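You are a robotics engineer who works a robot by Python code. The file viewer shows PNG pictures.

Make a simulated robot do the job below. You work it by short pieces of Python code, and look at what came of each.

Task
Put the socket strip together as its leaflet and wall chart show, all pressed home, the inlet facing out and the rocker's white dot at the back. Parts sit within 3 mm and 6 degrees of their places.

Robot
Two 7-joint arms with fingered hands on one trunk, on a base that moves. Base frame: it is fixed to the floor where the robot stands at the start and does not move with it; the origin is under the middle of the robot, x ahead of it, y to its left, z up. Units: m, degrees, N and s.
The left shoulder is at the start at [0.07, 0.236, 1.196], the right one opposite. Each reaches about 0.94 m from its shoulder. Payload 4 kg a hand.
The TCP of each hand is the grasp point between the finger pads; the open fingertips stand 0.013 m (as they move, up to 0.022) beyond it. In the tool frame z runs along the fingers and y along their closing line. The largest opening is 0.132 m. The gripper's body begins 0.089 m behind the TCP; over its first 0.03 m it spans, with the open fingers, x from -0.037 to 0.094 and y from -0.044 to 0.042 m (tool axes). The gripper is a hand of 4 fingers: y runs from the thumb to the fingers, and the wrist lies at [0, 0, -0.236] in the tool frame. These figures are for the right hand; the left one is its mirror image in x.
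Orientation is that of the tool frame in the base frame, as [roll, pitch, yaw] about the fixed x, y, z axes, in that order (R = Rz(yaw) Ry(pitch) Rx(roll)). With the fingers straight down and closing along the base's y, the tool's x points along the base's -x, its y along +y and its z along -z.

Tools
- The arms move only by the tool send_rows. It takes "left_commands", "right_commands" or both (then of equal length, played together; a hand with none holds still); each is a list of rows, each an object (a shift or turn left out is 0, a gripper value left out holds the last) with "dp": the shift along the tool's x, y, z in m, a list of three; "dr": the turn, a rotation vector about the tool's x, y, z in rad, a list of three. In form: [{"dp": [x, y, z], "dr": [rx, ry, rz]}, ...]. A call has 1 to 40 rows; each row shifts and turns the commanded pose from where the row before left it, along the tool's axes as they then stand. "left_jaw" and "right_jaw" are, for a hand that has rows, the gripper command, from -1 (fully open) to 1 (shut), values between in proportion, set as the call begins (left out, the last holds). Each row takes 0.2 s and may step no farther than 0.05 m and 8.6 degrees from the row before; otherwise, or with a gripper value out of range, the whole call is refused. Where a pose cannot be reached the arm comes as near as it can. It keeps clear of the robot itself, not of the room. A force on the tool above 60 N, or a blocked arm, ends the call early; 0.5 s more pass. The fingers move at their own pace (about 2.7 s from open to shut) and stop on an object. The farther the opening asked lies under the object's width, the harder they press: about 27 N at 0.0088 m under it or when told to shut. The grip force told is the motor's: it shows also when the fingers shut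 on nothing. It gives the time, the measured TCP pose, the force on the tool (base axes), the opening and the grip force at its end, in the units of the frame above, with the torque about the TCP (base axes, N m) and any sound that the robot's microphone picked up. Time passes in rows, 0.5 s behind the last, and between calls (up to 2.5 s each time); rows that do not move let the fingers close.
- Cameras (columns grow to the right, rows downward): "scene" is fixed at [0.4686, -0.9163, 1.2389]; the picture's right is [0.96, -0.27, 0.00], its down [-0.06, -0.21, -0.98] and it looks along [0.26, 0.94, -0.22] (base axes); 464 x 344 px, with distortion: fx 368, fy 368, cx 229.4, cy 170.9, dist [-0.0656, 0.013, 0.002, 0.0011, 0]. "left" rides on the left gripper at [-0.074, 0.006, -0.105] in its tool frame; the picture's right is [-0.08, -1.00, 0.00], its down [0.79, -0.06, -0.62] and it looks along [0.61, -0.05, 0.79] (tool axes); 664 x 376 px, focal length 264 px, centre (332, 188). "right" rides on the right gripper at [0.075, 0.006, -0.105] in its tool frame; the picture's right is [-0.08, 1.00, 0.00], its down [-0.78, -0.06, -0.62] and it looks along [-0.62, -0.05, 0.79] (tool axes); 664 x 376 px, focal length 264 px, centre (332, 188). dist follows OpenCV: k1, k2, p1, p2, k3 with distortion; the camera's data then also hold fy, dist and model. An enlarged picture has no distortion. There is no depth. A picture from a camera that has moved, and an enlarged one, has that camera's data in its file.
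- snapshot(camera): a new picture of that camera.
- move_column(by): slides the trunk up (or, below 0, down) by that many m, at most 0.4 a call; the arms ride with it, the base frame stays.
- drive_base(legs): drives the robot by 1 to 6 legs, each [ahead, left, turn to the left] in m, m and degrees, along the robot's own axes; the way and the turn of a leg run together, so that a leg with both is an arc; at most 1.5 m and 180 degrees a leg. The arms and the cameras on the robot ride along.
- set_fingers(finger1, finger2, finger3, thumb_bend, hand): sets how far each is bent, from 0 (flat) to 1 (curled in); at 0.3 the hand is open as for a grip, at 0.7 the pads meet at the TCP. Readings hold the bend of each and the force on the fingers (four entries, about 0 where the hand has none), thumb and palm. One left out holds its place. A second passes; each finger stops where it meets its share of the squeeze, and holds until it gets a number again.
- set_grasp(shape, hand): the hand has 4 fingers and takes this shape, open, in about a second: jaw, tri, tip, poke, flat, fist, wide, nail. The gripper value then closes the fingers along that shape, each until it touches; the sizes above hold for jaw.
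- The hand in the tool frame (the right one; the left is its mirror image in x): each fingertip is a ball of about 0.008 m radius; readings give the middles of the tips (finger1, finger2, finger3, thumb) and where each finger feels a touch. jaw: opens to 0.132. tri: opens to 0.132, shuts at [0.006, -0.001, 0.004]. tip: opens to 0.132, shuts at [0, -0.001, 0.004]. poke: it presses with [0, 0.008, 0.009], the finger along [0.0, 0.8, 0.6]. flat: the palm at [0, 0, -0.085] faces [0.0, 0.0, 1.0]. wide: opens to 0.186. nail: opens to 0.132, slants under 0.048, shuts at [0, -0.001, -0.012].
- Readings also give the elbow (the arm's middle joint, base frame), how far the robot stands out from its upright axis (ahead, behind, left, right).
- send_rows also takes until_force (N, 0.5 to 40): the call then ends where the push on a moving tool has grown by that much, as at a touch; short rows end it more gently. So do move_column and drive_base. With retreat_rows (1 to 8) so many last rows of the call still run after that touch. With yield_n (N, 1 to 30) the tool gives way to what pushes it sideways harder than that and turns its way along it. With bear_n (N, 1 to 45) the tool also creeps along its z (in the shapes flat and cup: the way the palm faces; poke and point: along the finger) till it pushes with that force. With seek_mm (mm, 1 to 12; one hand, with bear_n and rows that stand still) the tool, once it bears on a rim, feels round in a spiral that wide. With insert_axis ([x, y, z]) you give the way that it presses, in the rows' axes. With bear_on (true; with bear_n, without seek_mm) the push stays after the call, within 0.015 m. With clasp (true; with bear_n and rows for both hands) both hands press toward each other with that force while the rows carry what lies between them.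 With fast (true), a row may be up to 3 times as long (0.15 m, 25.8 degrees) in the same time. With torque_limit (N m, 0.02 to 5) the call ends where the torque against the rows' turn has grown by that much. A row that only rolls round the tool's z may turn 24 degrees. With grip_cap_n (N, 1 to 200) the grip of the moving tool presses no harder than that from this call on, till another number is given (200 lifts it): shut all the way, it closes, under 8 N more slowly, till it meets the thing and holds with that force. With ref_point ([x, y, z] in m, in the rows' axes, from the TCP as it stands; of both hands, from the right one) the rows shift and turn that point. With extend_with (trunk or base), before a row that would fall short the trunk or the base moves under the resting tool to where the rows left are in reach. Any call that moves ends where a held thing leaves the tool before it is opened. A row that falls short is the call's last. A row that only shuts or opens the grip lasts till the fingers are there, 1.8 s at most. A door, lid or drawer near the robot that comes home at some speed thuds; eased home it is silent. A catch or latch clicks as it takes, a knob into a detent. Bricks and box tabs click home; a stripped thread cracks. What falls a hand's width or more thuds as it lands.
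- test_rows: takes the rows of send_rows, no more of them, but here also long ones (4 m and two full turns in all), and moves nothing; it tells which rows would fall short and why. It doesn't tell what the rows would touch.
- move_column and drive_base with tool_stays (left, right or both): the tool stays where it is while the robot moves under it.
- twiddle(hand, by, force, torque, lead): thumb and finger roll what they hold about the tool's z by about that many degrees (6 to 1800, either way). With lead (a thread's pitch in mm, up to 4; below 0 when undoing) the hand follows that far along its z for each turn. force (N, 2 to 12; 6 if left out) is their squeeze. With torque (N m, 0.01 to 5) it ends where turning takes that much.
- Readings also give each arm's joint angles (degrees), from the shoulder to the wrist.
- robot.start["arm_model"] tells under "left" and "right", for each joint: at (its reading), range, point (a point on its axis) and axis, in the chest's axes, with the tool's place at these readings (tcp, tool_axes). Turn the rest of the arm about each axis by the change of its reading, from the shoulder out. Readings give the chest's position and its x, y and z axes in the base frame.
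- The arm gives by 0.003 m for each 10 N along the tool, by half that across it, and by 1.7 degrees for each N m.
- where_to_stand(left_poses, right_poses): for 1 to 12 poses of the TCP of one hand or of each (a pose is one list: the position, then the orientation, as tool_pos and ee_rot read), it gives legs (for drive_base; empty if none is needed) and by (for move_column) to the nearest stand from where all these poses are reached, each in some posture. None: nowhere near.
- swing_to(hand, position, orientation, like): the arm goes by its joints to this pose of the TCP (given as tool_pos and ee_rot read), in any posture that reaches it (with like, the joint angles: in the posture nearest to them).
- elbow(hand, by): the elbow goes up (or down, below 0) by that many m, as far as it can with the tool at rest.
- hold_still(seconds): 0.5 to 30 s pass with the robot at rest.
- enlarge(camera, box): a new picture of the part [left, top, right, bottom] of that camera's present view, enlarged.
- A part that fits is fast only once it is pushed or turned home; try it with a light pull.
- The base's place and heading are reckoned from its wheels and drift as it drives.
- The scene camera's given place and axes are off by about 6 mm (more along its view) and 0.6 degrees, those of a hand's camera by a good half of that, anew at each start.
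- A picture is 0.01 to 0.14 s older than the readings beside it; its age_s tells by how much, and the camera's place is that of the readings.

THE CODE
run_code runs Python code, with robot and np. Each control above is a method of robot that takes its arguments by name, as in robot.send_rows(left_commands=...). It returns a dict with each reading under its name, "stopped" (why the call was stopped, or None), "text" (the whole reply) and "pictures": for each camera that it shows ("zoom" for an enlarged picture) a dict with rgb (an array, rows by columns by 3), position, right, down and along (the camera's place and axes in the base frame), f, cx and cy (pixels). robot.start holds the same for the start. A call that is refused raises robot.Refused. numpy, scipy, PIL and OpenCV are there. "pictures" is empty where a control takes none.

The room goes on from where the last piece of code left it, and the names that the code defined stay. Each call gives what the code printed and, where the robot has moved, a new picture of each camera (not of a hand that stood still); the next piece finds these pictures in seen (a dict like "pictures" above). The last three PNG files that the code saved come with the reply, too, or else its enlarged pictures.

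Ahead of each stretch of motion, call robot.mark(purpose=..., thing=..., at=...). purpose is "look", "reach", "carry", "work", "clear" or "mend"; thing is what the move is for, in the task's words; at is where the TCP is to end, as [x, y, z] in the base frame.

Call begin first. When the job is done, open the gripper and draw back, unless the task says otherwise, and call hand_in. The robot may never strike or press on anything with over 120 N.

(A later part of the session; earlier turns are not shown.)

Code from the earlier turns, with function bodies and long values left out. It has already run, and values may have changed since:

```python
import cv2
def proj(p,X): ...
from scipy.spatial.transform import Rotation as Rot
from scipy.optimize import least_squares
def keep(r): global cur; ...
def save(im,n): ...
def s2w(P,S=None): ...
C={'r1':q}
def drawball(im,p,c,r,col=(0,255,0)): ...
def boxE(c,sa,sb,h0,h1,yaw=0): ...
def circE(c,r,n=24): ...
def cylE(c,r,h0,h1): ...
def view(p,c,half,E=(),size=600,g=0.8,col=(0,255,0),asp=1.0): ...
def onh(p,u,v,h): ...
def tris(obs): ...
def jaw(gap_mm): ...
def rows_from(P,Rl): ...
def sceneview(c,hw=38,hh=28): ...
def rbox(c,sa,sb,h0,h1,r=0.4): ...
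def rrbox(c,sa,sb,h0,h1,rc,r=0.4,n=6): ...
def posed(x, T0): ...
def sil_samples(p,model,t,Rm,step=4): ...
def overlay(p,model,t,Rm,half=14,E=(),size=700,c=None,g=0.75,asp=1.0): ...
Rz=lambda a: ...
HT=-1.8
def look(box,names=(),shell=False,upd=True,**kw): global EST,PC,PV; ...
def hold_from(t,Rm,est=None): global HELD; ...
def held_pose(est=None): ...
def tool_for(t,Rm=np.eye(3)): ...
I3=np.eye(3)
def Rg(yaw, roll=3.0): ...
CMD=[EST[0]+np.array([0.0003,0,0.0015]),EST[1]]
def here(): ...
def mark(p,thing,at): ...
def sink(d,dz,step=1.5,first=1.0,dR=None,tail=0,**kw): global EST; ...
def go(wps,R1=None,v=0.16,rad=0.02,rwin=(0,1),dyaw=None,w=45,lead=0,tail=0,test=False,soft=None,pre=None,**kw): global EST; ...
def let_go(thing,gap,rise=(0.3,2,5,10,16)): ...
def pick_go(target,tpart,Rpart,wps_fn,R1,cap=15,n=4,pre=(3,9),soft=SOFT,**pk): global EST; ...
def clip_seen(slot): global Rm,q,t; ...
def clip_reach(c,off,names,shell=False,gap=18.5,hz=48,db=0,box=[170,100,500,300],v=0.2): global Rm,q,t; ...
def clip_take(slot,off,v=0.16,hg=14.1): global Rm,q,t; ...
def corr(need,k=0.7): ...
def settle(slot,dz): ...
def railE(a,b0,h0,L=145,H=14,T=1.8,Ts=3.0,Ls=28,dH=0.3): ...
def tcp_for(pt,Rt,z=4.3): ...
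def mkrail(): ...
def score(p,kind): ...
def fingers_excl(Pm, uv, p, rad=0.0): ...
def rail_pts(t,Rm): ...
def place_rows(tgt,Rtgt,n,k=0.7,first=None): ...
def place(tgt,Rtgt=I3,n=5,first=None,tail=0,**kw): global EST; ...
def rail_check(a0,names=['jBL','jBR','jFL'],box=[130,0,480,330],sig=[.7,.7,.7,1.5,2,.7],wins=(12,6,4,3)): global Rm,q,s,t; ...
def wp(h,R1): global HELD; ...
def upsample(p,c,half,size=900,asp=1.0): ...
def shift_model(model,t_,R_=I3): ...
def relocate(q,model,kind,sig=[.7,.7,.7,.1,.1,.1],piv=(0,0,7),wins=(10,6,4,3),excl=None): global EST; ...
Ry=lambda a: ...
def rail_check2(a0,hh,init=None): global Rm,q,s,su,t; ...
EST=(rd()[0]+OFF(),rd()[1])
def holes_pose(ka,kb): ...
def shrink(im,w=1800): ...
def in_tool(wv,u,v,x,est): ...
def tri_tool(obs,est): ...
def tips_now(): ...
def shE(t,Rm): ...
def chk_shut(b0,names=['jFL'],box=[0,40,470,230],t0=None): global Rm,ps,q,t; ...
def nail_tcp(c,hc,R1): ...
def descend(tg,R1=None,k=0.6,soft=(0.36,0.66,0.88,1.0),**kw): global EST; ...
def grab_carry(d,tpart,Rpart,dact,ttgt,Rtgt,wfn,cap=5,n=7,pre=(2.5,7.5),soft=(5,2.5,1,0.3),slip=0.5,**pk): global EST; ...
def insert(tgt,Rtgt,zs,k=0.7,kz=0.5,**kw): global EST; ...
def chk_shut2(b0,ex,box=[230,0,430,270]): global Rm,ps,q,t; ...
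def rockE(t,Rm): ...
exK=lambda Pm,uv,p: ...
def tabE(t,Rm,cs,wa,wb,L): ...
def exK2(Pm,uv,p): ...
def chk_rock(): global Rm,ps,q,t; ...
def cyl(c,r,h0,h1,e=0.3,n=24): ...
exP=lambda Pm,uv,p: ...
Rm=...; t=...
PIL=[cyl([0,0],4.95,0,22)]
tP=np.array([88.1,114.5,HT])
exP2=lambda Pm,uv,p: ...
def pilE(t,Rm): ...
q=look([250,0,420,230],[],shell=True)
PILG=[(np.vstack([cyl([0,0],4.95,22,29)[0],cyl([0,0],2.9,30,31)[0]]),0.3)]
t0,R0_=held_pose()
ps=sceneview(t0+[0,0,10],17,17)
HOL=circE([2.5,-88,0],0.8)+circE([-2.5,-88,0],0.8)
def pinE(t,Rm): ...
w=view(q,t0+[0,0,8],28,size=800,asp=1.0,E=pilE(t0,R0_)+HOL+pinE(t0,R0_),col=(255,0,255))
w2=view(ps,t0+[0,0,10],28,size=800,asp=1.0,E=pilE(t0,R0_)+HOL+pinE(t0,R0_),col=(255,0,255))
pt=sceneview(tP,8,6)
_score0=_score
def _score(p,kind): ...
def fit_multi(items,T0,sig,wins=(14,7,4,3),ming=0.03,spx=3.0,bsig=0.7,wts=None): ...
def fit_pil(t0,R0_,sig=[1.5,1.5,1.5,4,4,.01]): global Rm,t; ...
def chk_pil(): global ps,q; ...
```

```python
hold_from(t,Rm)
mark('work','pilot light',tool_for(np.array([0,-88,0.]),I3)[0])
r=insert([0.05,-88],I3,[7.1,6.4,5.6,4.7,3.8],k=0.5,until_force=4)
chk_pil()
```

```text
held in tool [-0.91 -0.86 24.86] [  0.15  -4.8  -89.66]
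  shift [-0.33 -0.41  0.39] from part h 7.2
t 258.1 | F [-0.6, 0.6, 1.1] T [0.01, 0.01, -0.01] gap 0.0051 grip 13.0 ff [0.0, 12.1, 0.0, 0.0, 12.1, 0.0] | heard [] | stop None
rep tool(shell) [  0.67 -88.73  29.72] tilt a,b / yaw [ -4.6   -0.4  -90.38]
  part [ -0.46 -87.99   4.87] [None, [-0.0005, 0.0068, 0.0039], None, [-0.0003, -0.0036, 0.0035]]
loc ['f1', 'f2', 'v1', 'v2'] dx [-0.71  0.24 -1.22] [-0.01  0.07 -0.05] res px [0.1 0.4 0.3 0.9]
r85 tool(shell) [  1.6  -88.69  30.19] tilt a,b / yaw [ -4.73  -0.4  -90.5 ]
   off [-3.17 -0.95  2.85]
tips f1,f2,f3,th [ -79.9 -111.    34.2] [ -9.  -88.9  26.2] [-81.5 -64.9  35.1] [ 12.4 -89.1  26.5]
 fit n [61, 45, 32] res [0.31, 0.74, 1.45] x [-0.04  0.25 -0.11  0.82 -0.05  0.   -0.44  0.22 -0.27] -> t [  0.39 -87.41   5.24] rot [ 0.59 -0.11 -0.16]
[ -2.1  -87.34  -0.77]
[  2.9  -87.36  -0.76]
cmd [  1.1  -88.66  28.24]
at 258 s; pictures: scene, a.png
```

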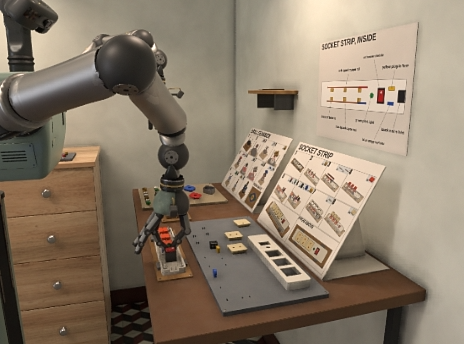

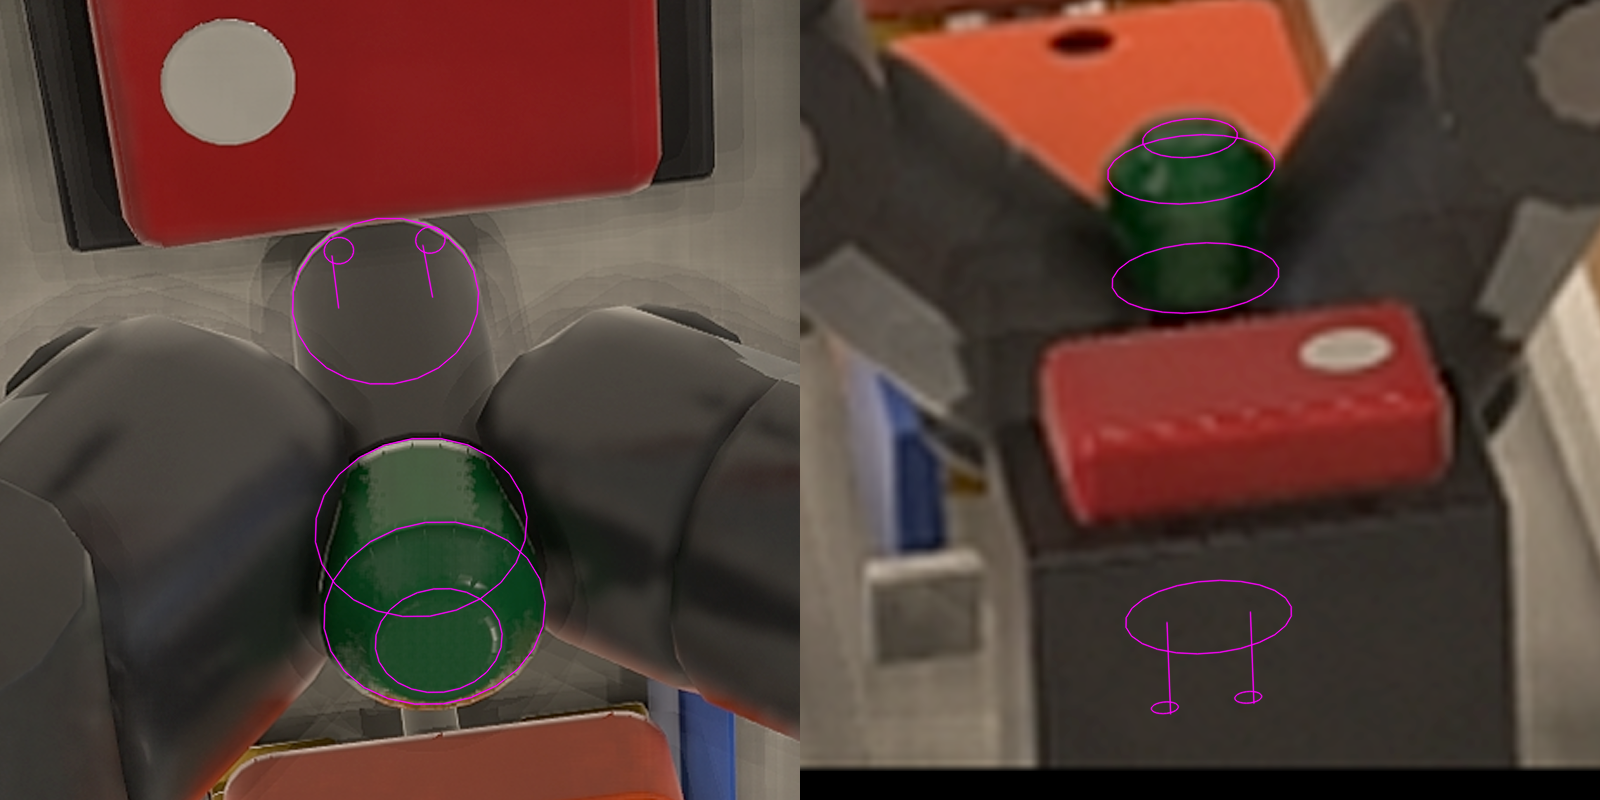

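```python
r=sink([-0.2,-0.3,0],3.6,step=0.9,first=0.4,until_force=4); print(r.get('right_touch'))
chk_pil()
```

```text
t 259.3 | F [0.0, 0.1, 4.6] T [0.01, 0.0, 0.03] gap 0.0054 grip 13.1 ff [0.0, 13.0, 0.0, 0.2, 13.1, 0.0] | heard [] | stop None
rep tool(shell) [  1.87 -88.38  27.04] tilt a,b / yaw [ -4.5   -0.4  -90.38]
[None, [0.0001, 0.0055, 0.0031], None, [-0.0013, -0.004, 0.0036]]
loc ['f1', 'f2', 'v1', 'v2'] dx [ 0.49  0.13 -0.74] [-0.01  0.03 -0.18] res px [0.5 0.5 0.2 0.8]
r86 tool(shell) [  1.32 -89.18  27.5 ] tilt a,b / yaw [ -4.63  -0.4  -90.51]
   off [-4.41 -0.89  2.72]
tips f1,f2,f3,th [ -80.2 -111.4   31.3] [ -9.2 -89.4  23.5] [-81.7 -65.4  32.3] [ 12.2 -89.6  23.8]
 fit n [38, 47, 24] res [0.47, 0.86, 1.21] x [-0.17  0.35  0.26  1.55 -0.49  0.   -0.61  0.05  0.02] -> t [  0.18 -87.54   2.92] rot [ 1.32 -0.65 -0.18]
[ -2.25 -87.4   -3.11]
[  2.75 -87.41  -3.05]
cmd [  0.9  -88.96  24.64]
at 259 s; pictures: scene, a.png
```

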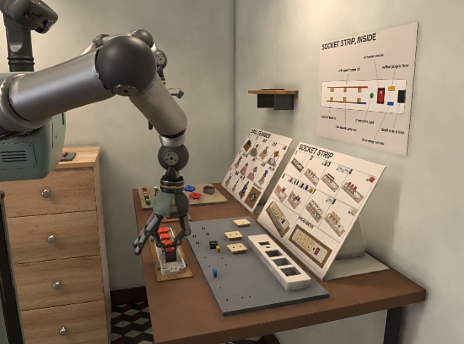

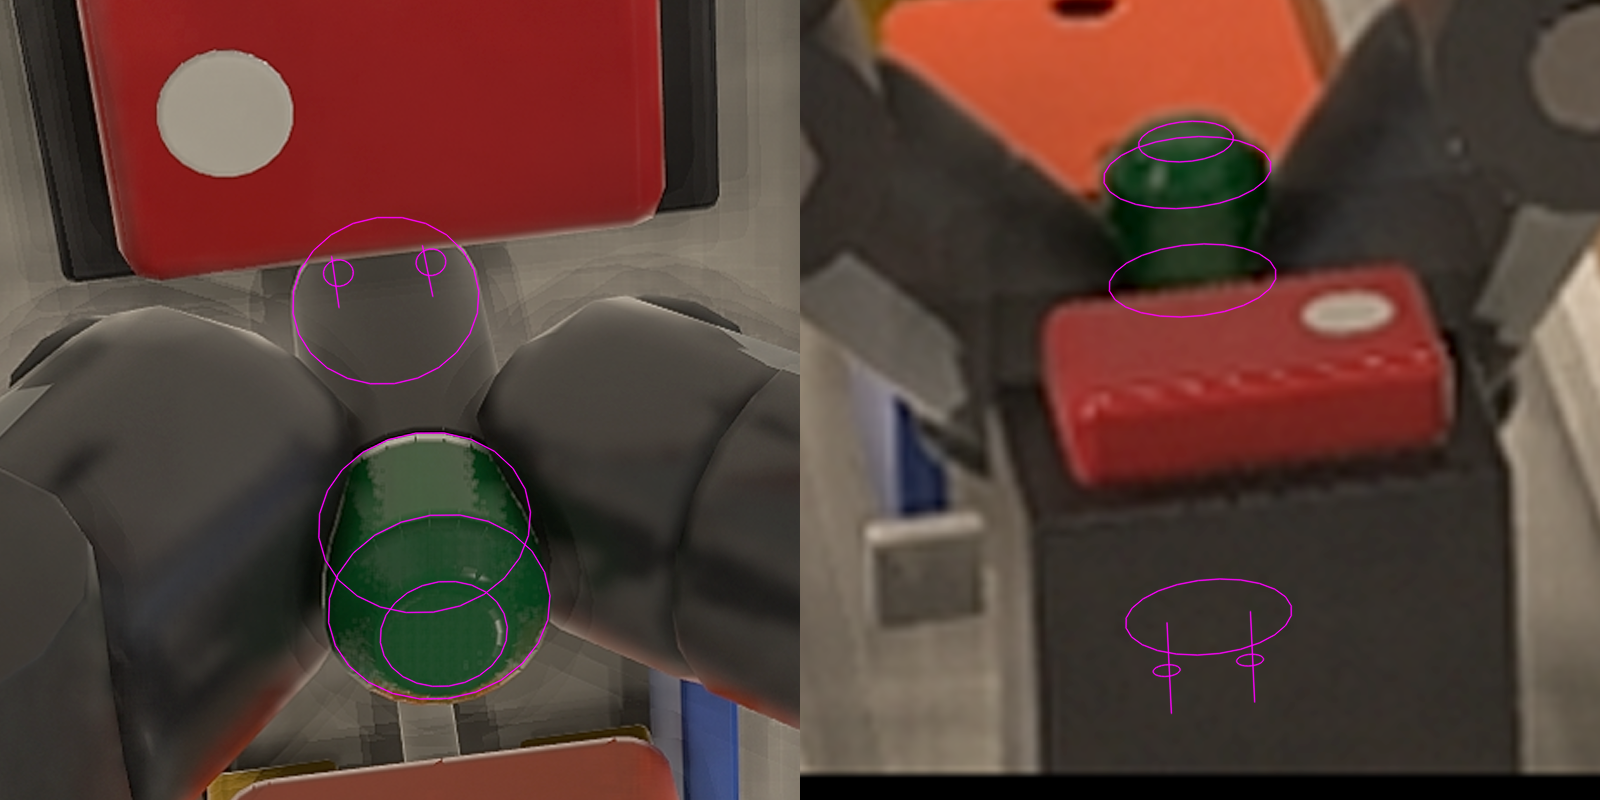

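```python
r=sink([0.1,0.7,0],5.6,step=1.5,first=1.2,until_force=12,grip_cap_n=16); print(r.get('right_touch'))
chk_pil()
```

```text
t 260.3 | F [-0.8, 0.0, 8.5] T [0.01, 0.04, 0.01] gap 0.0059 grip 15.9 ff [0.0, 16.6, 0.0, 0.0, 16.2, 0.0] | heard ['snap'] | stop None
rep tool(shell) [  1.03 -89.12  22.81] tilt a,b / yaw [ -4.5   -0.3  -90.38]
[None, [-0.0002, 0.0054, 0.0043], None, [0.0, -0.0036, 0.0042]]
loc ['f1', 'f2', 'v1', 'v2'] dx [ 0.03  0.6  -0.18] [ 0.01  0.07 -0.27] res px [0.2 0.4 0.2 1.3]
r87 tool(shell) [  1.73 -88.15  23.21] tilt a,b / yaw [ -4.68  -0.36 -90.55]
   off [-3.74 -0.32  2.72]
tips f1,f2,f3,th [ -76.5 -110.9   25.4] [ -8.8 -88.4  19.3] [-81.3 -64.3  28.1] [ 11.8 -88.8  19.9]
 fit n [30, 45, 26] res [0.4, 0.74, 1.01] x [-0.18  0.58  0.71  0.32  0.3  -0.   -0.37  0.14 -0.05] -> t [  0.28 -86.7   -0.93] rot [ 0.13  0.18 -0.21]
[ -2.23 -86.68  -6.92]
[  2.77 -86.7   -6.93]
cmd [  1.   -88.26  19.04]
at 260 s; pictures: scene, right, a.png
```

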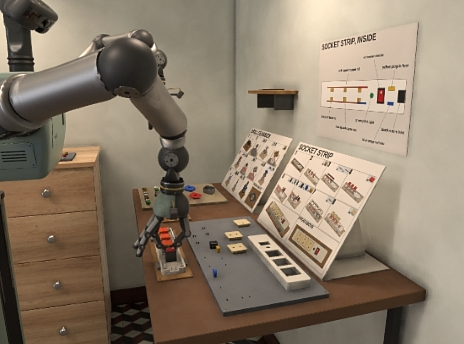

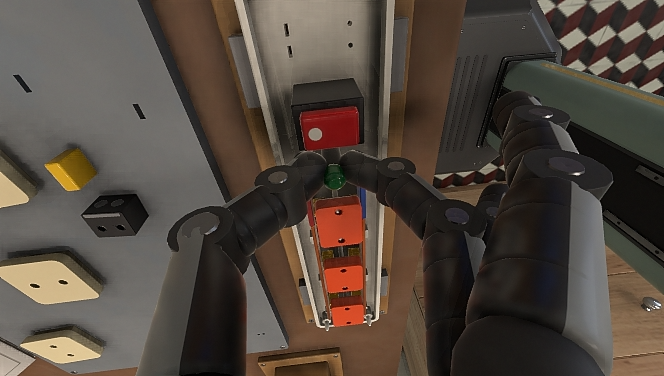

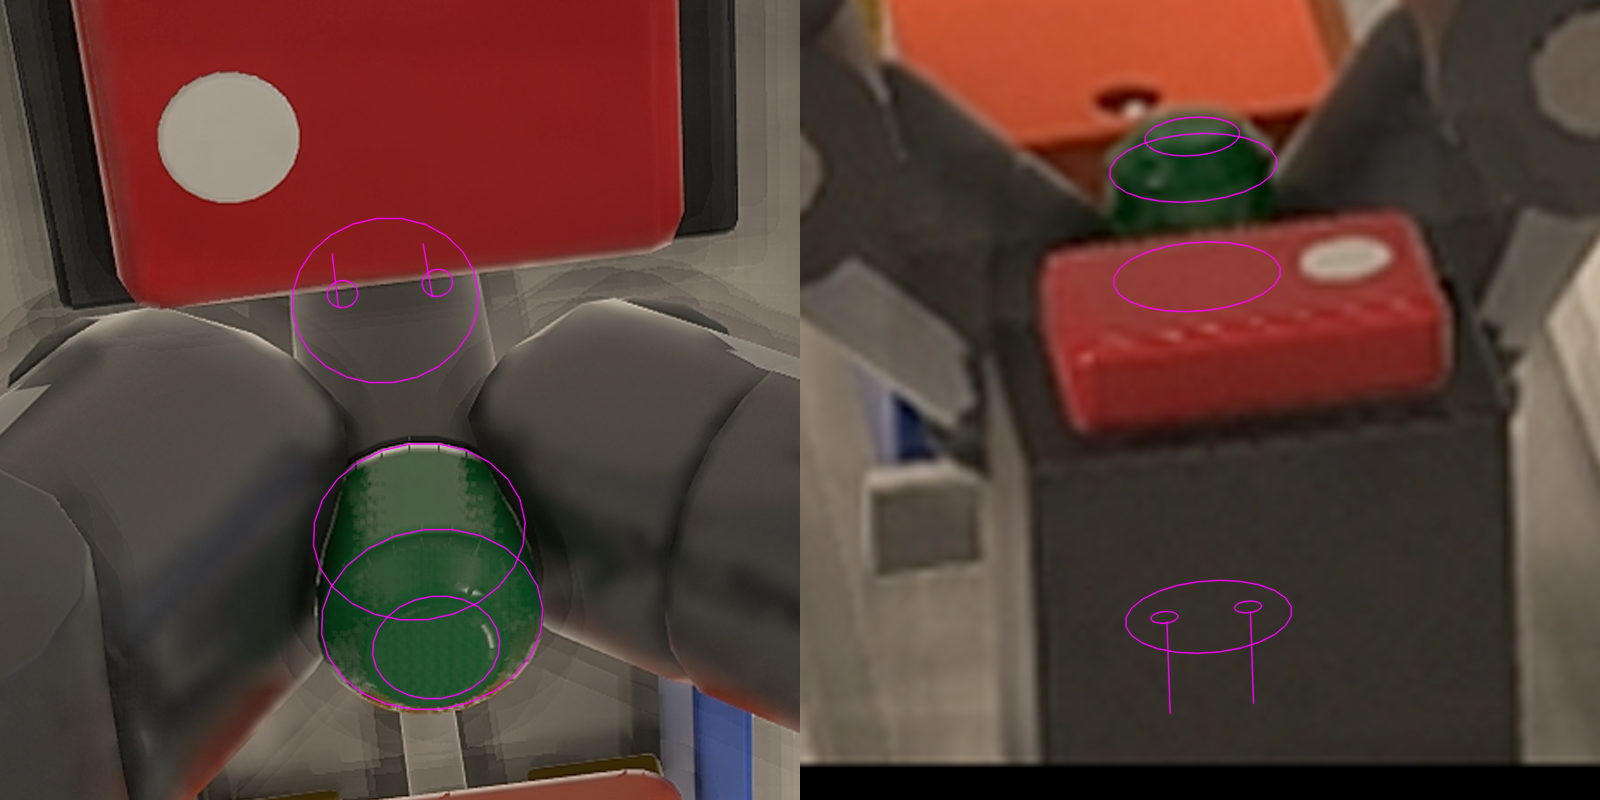

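```python
r=let_go('pilot light',19,rise=(3,4.5,9,18,28,34)); print(r['right_fingertips'],here())
print(r["right joints allow a turn about the tool's z of"] if "right joints allow a turn about the tool's z of" in r else [l for l in r['text'].split('\n') if 'allow' in l])
def reach_test(seq):
    """seq: list of (shell point, yaw, roll); long rows, turns split in <=90 deg"""
    P=[CMD[0]]; Rl=[CMD[1]]; y0=seq[0][1]
    for (pt,y,ro) in seq[1:]:
        n=max(1,int(np.ceil(abs(y-y0)/60))); p0=P[-1]
        for u in np.linspace(0,1,n+1)[1:]: P.append(p0+(s2w(pt)-p0)*u); Rl.append(Rg(y0+(y-y0)*u,ro))
        y0=y
    return robot.test_rows(right_commands=rows_from(P,Rl))['text']
print('A',reach_test([(0,270),([120,-59,18],354,1.5),([0,-168,20],360,1.5),([129,-96,16],450,5),([13,-141,20],450,5)]))
print('B',reach_test([(0,270),([120,-59,18],174,1.5),([0,-168,20],180,1.5),([129,-96,16],90,5),([13,-141,20],90,5)]))
ims=[view(C[k],c_,16,size=450,asp=1.0)['rgb'] for k,c_ in(('r66',[129,-96,5]),('r66',[88,-222,8]),('r31',[88,-222,8]),('r1',[129,-96,5]))]
psF=sceneview([129,-96,5],11,11); psV=sceneview([88,-222,8],13,13); psI=sceneview([120,-59,6],13,13)
ims2=[view(p_,c_,16,size=450,asp=1.0)['rgb'] for p_,c_ in((psF,[129,-96,5]),(psV,[88,-222,8]),(psI,[120,-59,6]),(C['r1'],[120,-59,6]))]
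save(np.vstack([np.hstack(ims),np.hstack(ims2)]),'a.png')
```

```text
t 261.9 | F [0.6, -0.2, 0.5] T [0.01, -0.04, -0.06] gap 0.0198 grip 0.1 ff [0.0, 0.0, 0.0, 0.0, 0.0, 0.1] | heard [] | stop None
[[0.0228, 0.1008, -0.0113], [0.0005, 0.0181, 0.0045], [-0.0232, 0.0964, -0.0071], [-0.0007, -0.0189, 0.0036]] [  0.9986 -88.2599  53.0446]
[190.0, -160.0]
A right hand would fall short: row 5, 6 (row 5: joint 3, 7 at its end (1 is at the shoulder); short by 0.042 m and 27.0 degrees; another posture of the arm reaches the last pose; with extend_with the robot looks for a place from which the rows are in reach)
right fingertips at the last pose, as now bent (base frame): [[0.674, -0.052, 0.852], [0.593, -0.076, 0.829], [0.67, -0.098, 0.848], [0.556, -0.076, 0.827]]
B every row is in reach
right fingertips at the last pose, as now bent (base frame): [[0.674, -0.052, 0.852], [0.593, -0.076, 0.829], [0.67, -0.098, 0.848], [0.556, -0.076, 0.827]]
at 262 s; pictures: scene, right, a.png
```

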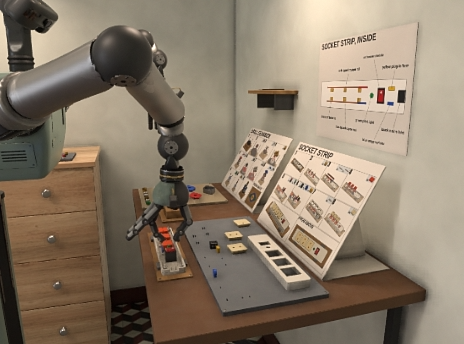

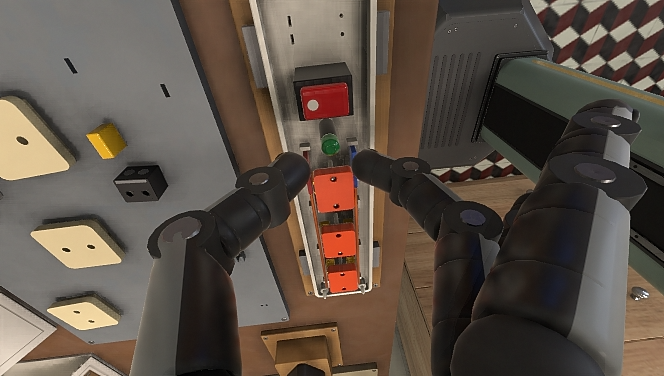

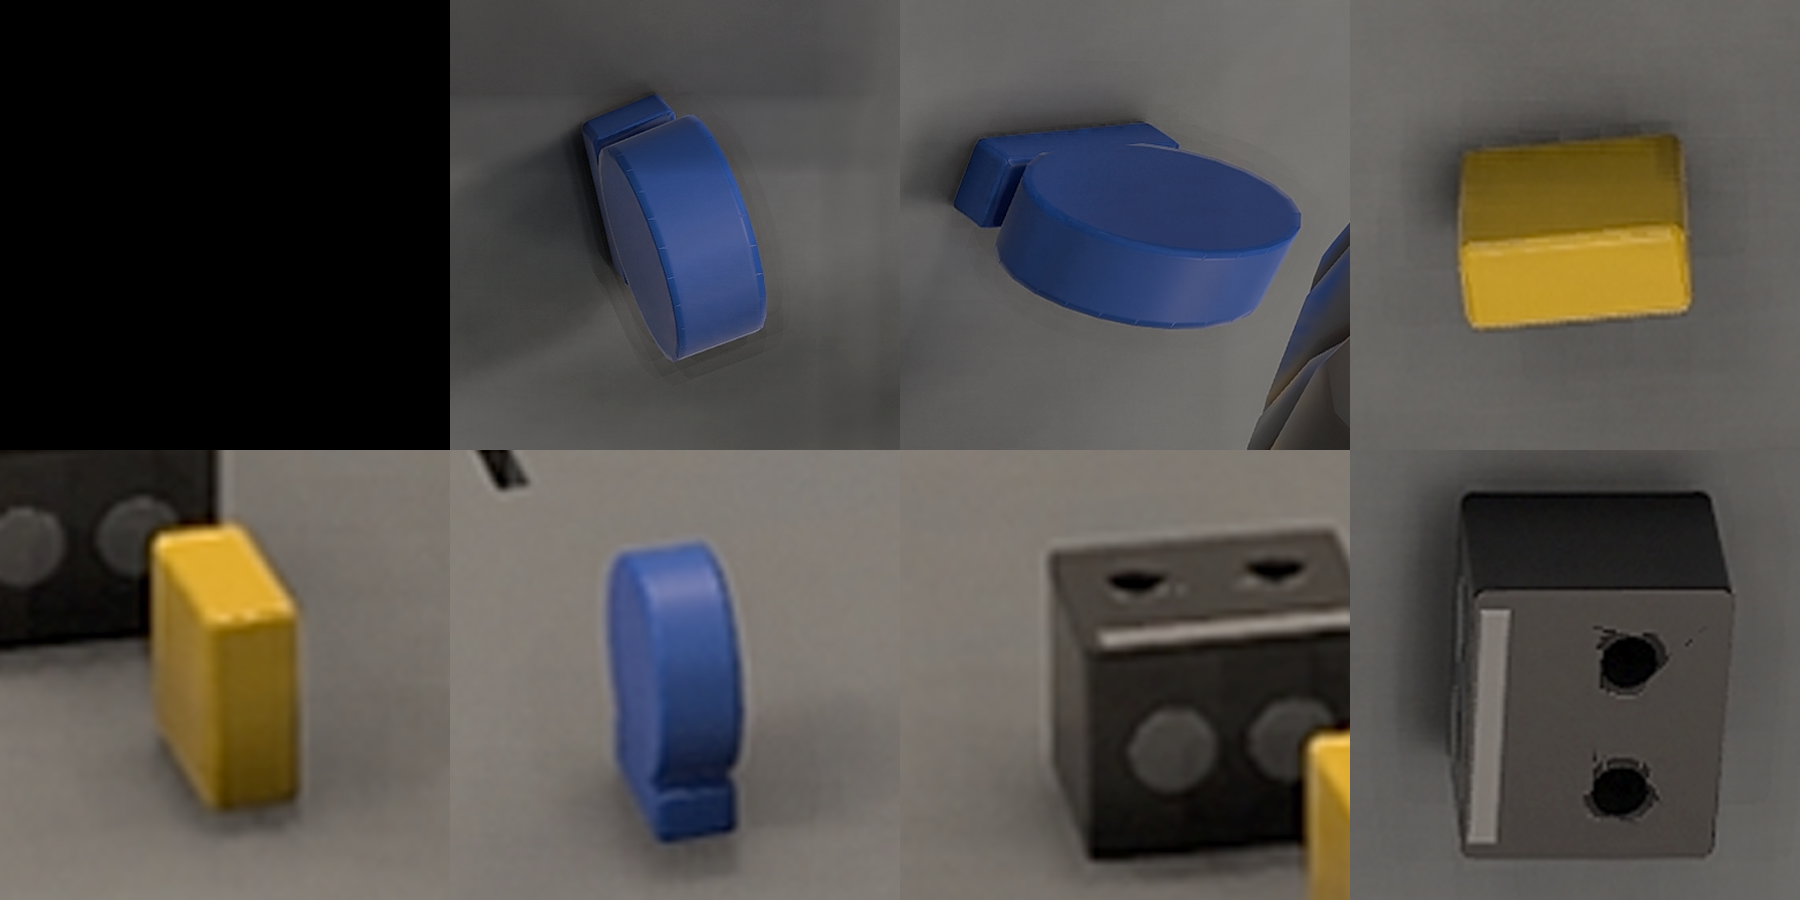

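```python
wI1=view(C['r1'],[120,-59,6],16,size=450); wIs=view(psI,[120,-59,6],16,size=450)
print('I top -a -b',tris([(wI1,126,141),(wIs,190,200)]),'-a +b',tris([(wI1,382,141),(wIs,150,102)]),'+a +b',tris([(wI1,363,407),(wIs,435,80)]),'bot',tris([(wI1,113,43),(wIs,190,408)]))
print([onh(wI1,*x,14.2)[:2].round(2) for x in((126,141),(382,141),(112,407),(363,407),(282,213),(271,340))])
wF1=view(C['r1'],[129,-96,5],16,size=450); wFs=view(psF,[129,-96,5],16,size=450)
print('F top -a -b',tris([(wF1,113,241),(wFs,213,172)]),'-a +b',tris([(wF1,337,226),(wFs,152,88)]),'+a -b',tris([(wF1,121,328),(wFs,298,160)]),'+a+b',tris([(wF1,340,310),(wFs,237,75)]),'bot',tris([(wF1,113,152),(wFs,215,360)]))
def disc(r,th,hc,e=0.5,n=28):
    a=np.linspace(0,2*np.pi,n,endpoint=False); return (np.array([[s*(th/2-e),(r-e)*np.cos(x),hc+(r-e)*np.sin(x)] for x in a for s in(-1,1)]),e)
VAR=[disc(8,6,11),rbox([0,0],5.6,13.6,0,3.6,0.4)]
vs=[upsample(C['r66'],[88,-222,8],18,size=500),upsample(C['r31'],[88,-222,8],18,size=500),upsample(psV,[88,-222,8],18,size=500)]
tV,RV=fit_multi([(p_,VAR,'blue',None) for p_ in vs],(np.array([88,-222,HT]),I3,np.zeros(3)),[2,2,.2,2,2,2],wins=(24,12,6,3))
ims=[overlay(p_,VAR,tV,RV,15,size=450)['rgb'] for p_ in vs]
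FUS=[rbox([0,0],6,16,0,14,0.8)]
fs=[upsample(C['r1'],[129,-96,5],18,size=500),upsample(psF,[129,-96,5],18,size=500)]
tF,RF=fit_multi([(p_,FUS,'yellow',None) for p_ in fs],(np.array([129,-96,HT]),I3,np.zeros(3)),[2,2,.2,2,2,2],wins=(24,12,6,3))
ims2=[overlay(p_,FUS,tF,RF,15,size=450)['rgb'] for p_ in fs]
save(np.vstack([np.hstack(ims),np.hstack(ims2+[ims2[0]*0])]),'a.png')
print('C',reach_test([(0,270),([0,-168,20],180,1.5),([129,-96,16],80,5),([13,-141,20],80,5),([88,-222,20],80,5),([-13,-141,20],80,5),([255,-194,20],80,0)]))
```

```text
I top -a -b (array([113.56, -65.89,  10.22]), np.float64(5.03)) -a +b (array([115.07, -48.13,  10.18]), np.float64(4.71)) +a +b (array([135.9 , -49.74,   9.95]), np.float64(4.5)) bot (array([113.45, -65.84,  -5.46]), np.float64(4.88))
[array([108.79, -66.07]), array([110.44, -48.58]), array([129.28, -67.95]), array([130.94, -50.2 ]), array([115.23, -55.55]), array([125.  , -56.57])]
F top -a -b (array([ 125.87, -103.54,   12.51]), np.float64(0.72)) -a +b (array([125.8, -87.9,  12.4]), np.float64(0.02)) +a -b (array([ 132.29, -103.67,   12.81]), np.float64(0.15)) +a+b (array([132.1 , -88.2 ,  12.79]), np.float64(0.22)) bot (array([ 126.06, -103.79,   -1.53]), np.float64(0.25))
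 fit n [129, 166, 148] res [0.39, 0.56, 1.12] x [ 0.27  0.63 -0.09  0.84 -0.77  0.06  0.55  0.64 -0.89] -> t [  88.27 -221.37   -1.89] rot [ 0.84 -0.77  0.06]
 fit n [168, 81] res [0.69, 1.67] x [-0.59 -0.04  0.23  0.55  7.68  1.03  0.82  0.48] -> t [128.41 -96.04  -1.57] rot [0.62 7.67 1.07]
C every row is in reach
right fingertips at the last pose, as now bent (base frame): [[0.921, -0.12, 0.842], [0.835, -0.129, 0.827], [0.908, -0.164, 0.839], [0.799, -0.123, 0.828]]
at 262 s; pictures: scene, a.png
```

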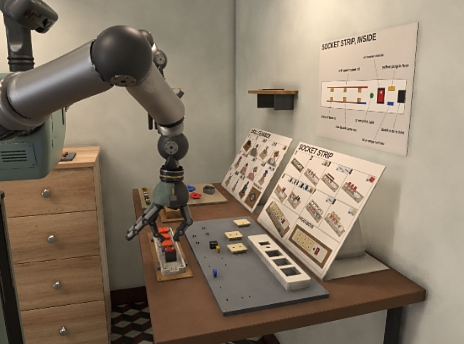

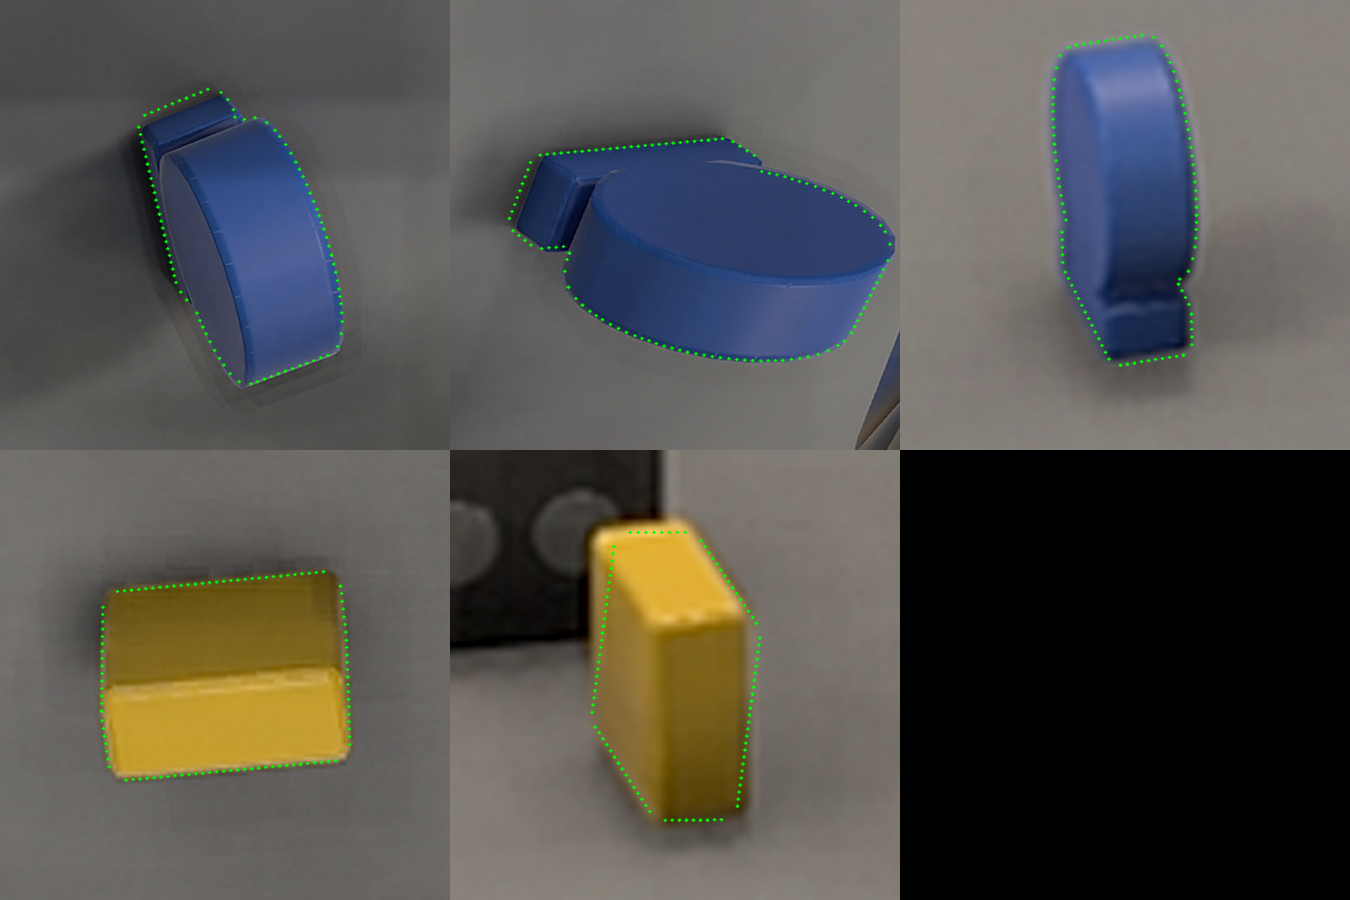

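```python
q=look([60,10,380,230],[],shell=True); qI=q
wa=view(q,[124,-59,6],18,size=700); wb=view(sceneview([124,-59,6],15,15),[124,-59,6],18,size=700)
save(np.hstack([wa['rgb'],wb['rgb']]),'a.png')
ims=[view(C[k],[122,-59,6],22,size=400,E=boxE([120,-57.7],20.5,17.7,HT,14.2,-5.5))['rgb'] for k in('r37','r42','r50','r62','r76') if k in C]
save(np.hstack(ims)[:,:1990],'b.png')
```

```text
loc ['f1', 'f2', 'v1', 'v2'] dx [-0.15  0.35  0.15] [ 0.02  0.03 -0.04] res px [0.4 0.4 0.2 0.5]
r88 tool(shell) [  1.49 -87.69  53.19] tilt a,b / yaw [ -4.72  -0.39 -90.44]
   off [-3.52 -0.22  2.42]
at 262 s; pictures: a.png, b.png
```

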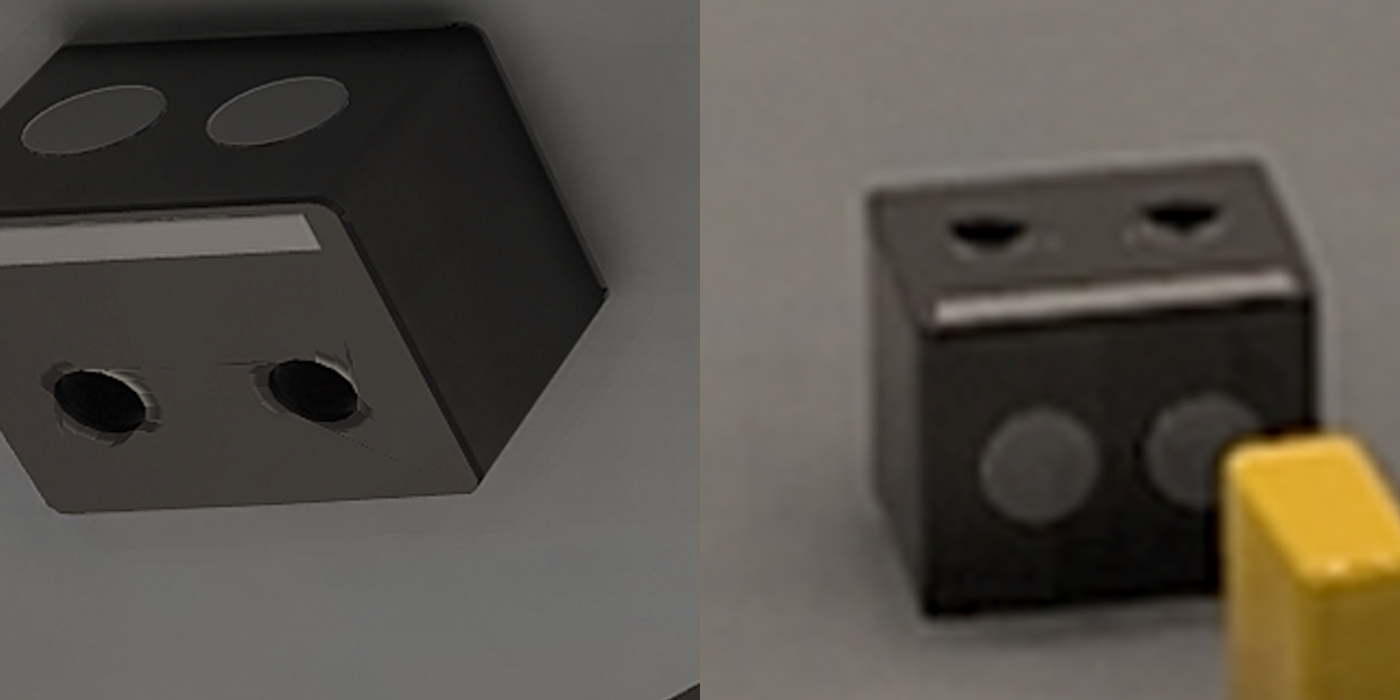

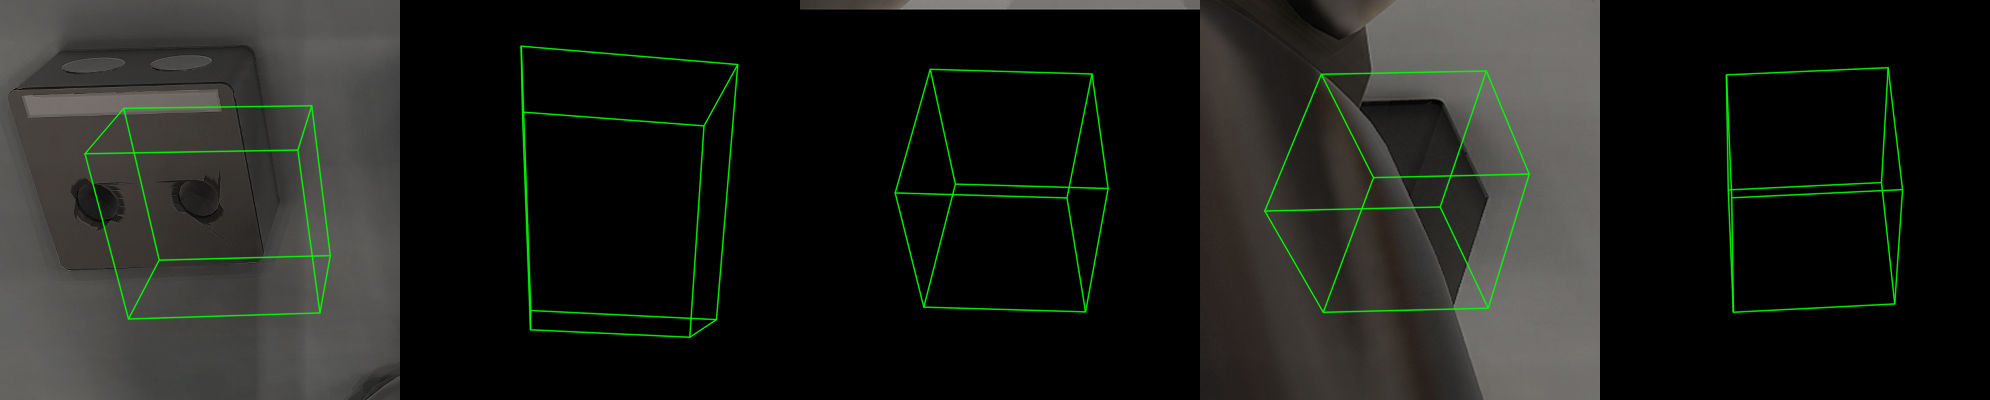

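```python
print('holes',tris([(wa,313,391),(wb,290,231)]),tris([(wa,102,401),(wb,482,214)]))
print('top -a -b',tris([(wa,340,206),(wb,225,338)]),'top -a +b',tris([(wa,480,490),(wb,167,193)]),'top +a +b',tris([(wa,55,514),(wb,558,160)]),'bot -a -b',tris([(wa,478,23),(wb,226,618)]))
print([onh(wa,*x,14.0)[:2].round(2) for x in((313,391),(102,401),(340,206),(480,490),(55,514))],onh(wa,478,23,HT),onh(wa,609,292,HT))
INL=[rrbox([0,-2],20,17.6,0,15.8,1.0,0.3,n=3)]   # origin between the holes
def inlE(t,Rm): return [(a@Rm.T+t,b@Rm.T+t) for a,b in boxE([0,-2],20,17.6,0,15.8)+circE([5,0,15.8],1.9)+circE([-5,0,15.8],1.9)]
vs=[upsample(qI,[126,-61,6],22,size=600),upsample(C['r37'],[126,-61,6],22,size=600),upsample(wb,[126,-61,6],17,size=500)]
tI,RI=fit_multi([(p_,INL,'dark',None) for p_ in vs],(np.array([126.3,-60.5,HT]),Rz(-5),np.zeros(3)),[2,2,.2,.2,.2,3],wins=(30,15,8,4),ming=0.02)
save(np.hstack([overlay(p_,INL,tI,RI,17,size=600,E=inlE(tI,RI))['rgb'] for p_ in vs]),'a.png')
w=view(qI,[0,-166,6],24,size=600,asp=1.5); 
ps=sceneview([0,-166,6],22,14); save(view(ps,[0,-166,6],22,size=700,asp=1.7,E=cylE([5,-165],1.5,0,13)+cylE([-5,-165],1.5,0,13))['rgb'],'b.png')
```

```text
holes (array([120.07, -62.46,  14.47]), np.float64(0.02)) (array([129.95, -63.3 ,  14.49]), np.float64(0.09))
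top -a -b (array([114.33, -72.07,  13.39]), np.float64(0.08)) top -a +b (array([115.42, -55.24,  14.23]), np.float64(0.24)) top +a +b (array([135.75, -56.89,  14.27]), np.float64(0.29)) bot -a -b (array([113.99, -72.84,  -1.48]), np.float64(0.02))
[array([120.47, -62.14]), array([130.33, -63.  ]), array([113.91, -72.41]), array([115.75, -55.  ]), array([136.2, -56.6])] [114.2044 -72.6774  -1.8   ] [115.4397 -55.6263  -1.8   ]
 fit n [164, 260, 246] res [0.44, 1.33, 0.91] x [-1.16 -1.75  0.   -0.13  0.28  0.77  0.01  4.27  1.08] -> t [125.14 -62.25  -1.8 ] rot [-0.15  0.27 -4.23]
at 262 s; pictures: a.png, b.png
```

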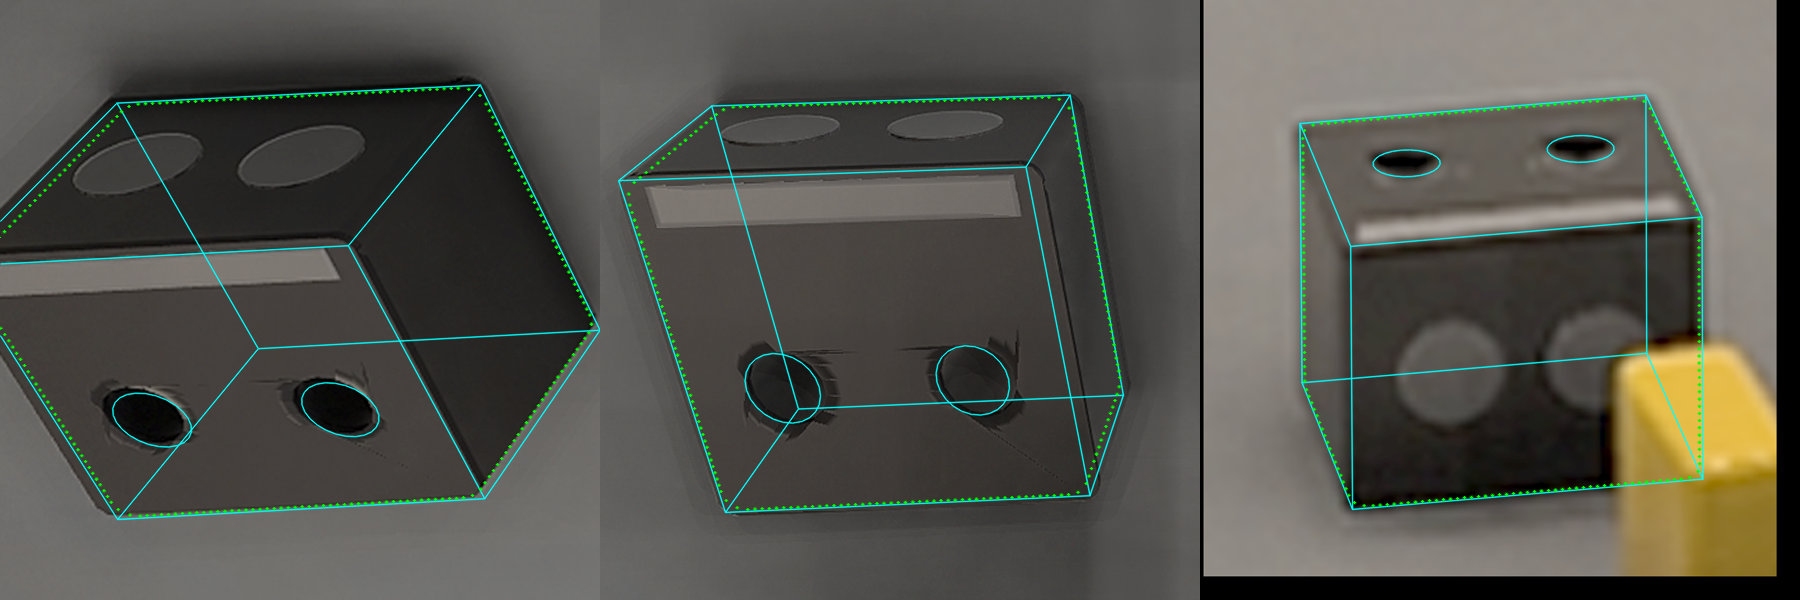

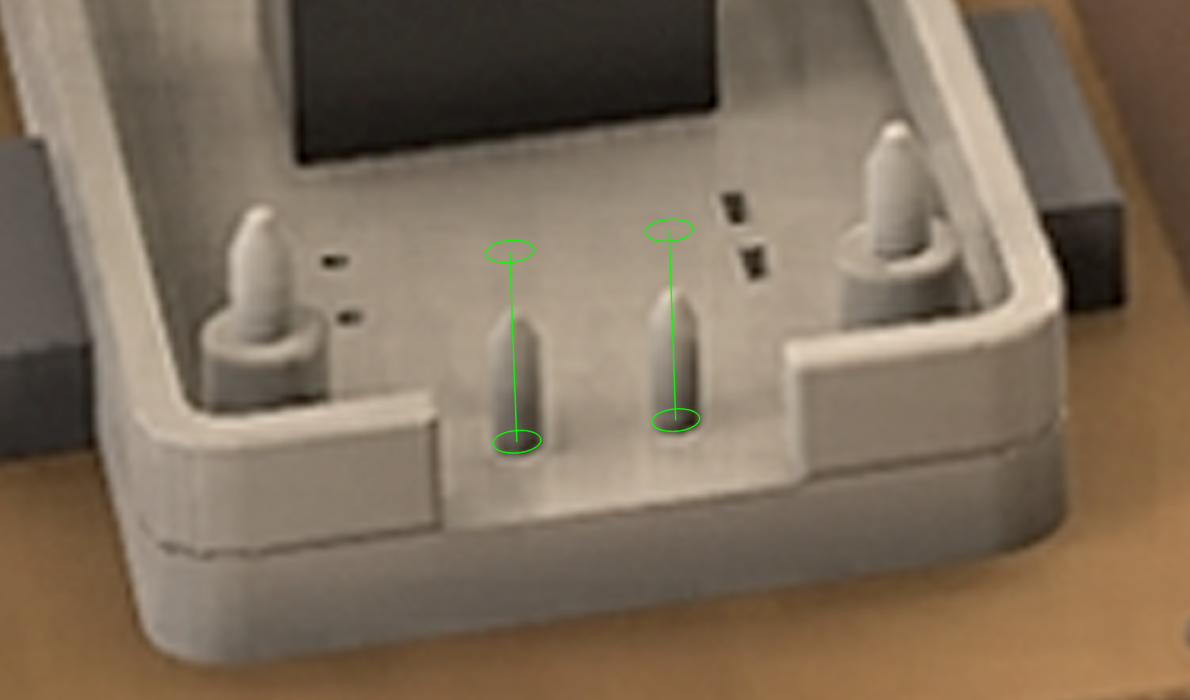

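```python
INL=[rrbox([0,-1.8],20.9,17.6,0,16.1,1.0,0.3,n=3)]
def inlE(t,Rm): return [(a@Rm.T+t,b@Rm.T+t) for a,b in boxE([0,-1.8],20.9,17.6,0,16.1)+circE([5,0,16.1],1.9)+circE([-5,0,16.1],1.9)]
tI,RI=np.array([125.0,-62.8,HT]),Rz(-4.7)
FUS=[rbox([0,0],6.2,15.9,0,14.3,0.8)]
def fusE(t,Rm): return [(a@Rm.T+t,b@Rm.T+t) for a,b in boxE([0,0],6.2,15.9,0,14.3)]
tF=np.array([129.05,-95.9,HT]); R1=Rg(90,5.2)
tg=tcp_for([tF[0]+0.4,tF[1],HT+12.1],R1,4.1); print(tg)
mark('reach','fuse',tg)
h=here()
r=go([h+[30,0,2],[tg[0]-8,tg[1],50],tg+[0,0,22],tg+[0,0,7]],R1,v=0.2,rad=0.025,right_jaw=jaw(14),rwin=(0.0,0.8),dyaw=-180,w=60,soft=(4,1.5,0.4))
print(r['right_fingertips'],r['right_bend'],r.get('right_touch'),r['right_joint angles'])
q=look([130,60,480,280],['F1a','F1b'],shell=['t0','t1','t2','t3']); tips_now()
ps=sceneview(tF+[0,0,12],20,15)
t,Rm=fit_multi([(q,FUS,'yellow',fingers_excl)],(tF,I3,np.zeros(3)),[1.5,1.5,.3,.2,.2,1],wins=(24,12,6,3))
w=overlay(q,FUS,t,Rm,24,size=700,asp=1.3,E=fusE(t,Rm)); w2=view(ps,tF+[0,0,12],24,size=700,asp=1.3,E=fusE(tF,I3),col=(255,0,255))
def balls(*ws):
    for ww in ws:
        for j,rr in((1,0.0081),(3,0.0097)): drawball(ww['rgb'],ww,EST[0]+EST[1]@np.array(cur['right_fingertips'][j]),rr)
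balls(w,w2); save(np.hstack([w['rgb'],w2['rgb']]),'a.png'); print(here())
```

```text
[129.0784 -95.9     14.3831]
t 271.1 | F [0.2, 0.0, 0.7] T [-0.01, 0.02, 0.03] gap 0.0153 grip 0.1 ff [0.0, 0.1, 0.1, 0.0, 0.0, 0.0] | heard [] | stop None
rep tool(shell) [129.09 -97.21  22.89] tilt a,b / yaw [-5.   -0.2  89.62]
[[0.0228, 0.1028, -0.0129], [-0.0003, 0.0142, 0.0044], [-0.0223, 0.1016, -0.0119], [0.0001, -0.0169, 0.0036]] [0.0, 0.66, 0.02, 0.65] None [100.7, 42.0, -113.5, 103.1, -69.5, -0.2, 149.5]
loc ['t1', 't2', 't3'] dx [-0.29 -0.7  -0.78] [-0.08  0.03  0.  ] res px [0.2 0.1 0.2]
r89 tool(shell) [129.36 -95.8   22.35] tilt a,b / yaw [-5.03 -0.47 89.72]
   off [-4.01  0.57  2.47]
tips f1,f2,f3,th [230.7 -73.7  44.4] [143.9 -96.1  19.2] [ 229.4 -118.8   42.9] [112.8 -95.6  17.3]
 fit n [132] res [0.49] x [ 0.37 -0.16  0.1   0.01  0.02  0.    1.07] -> t [129.42 -96.06  -1.7 ] rot [0.01 0.02 0.  ]
[129.0784 -95.9     21.3831]
at 271 s; pictures: scene, right, a.png
```

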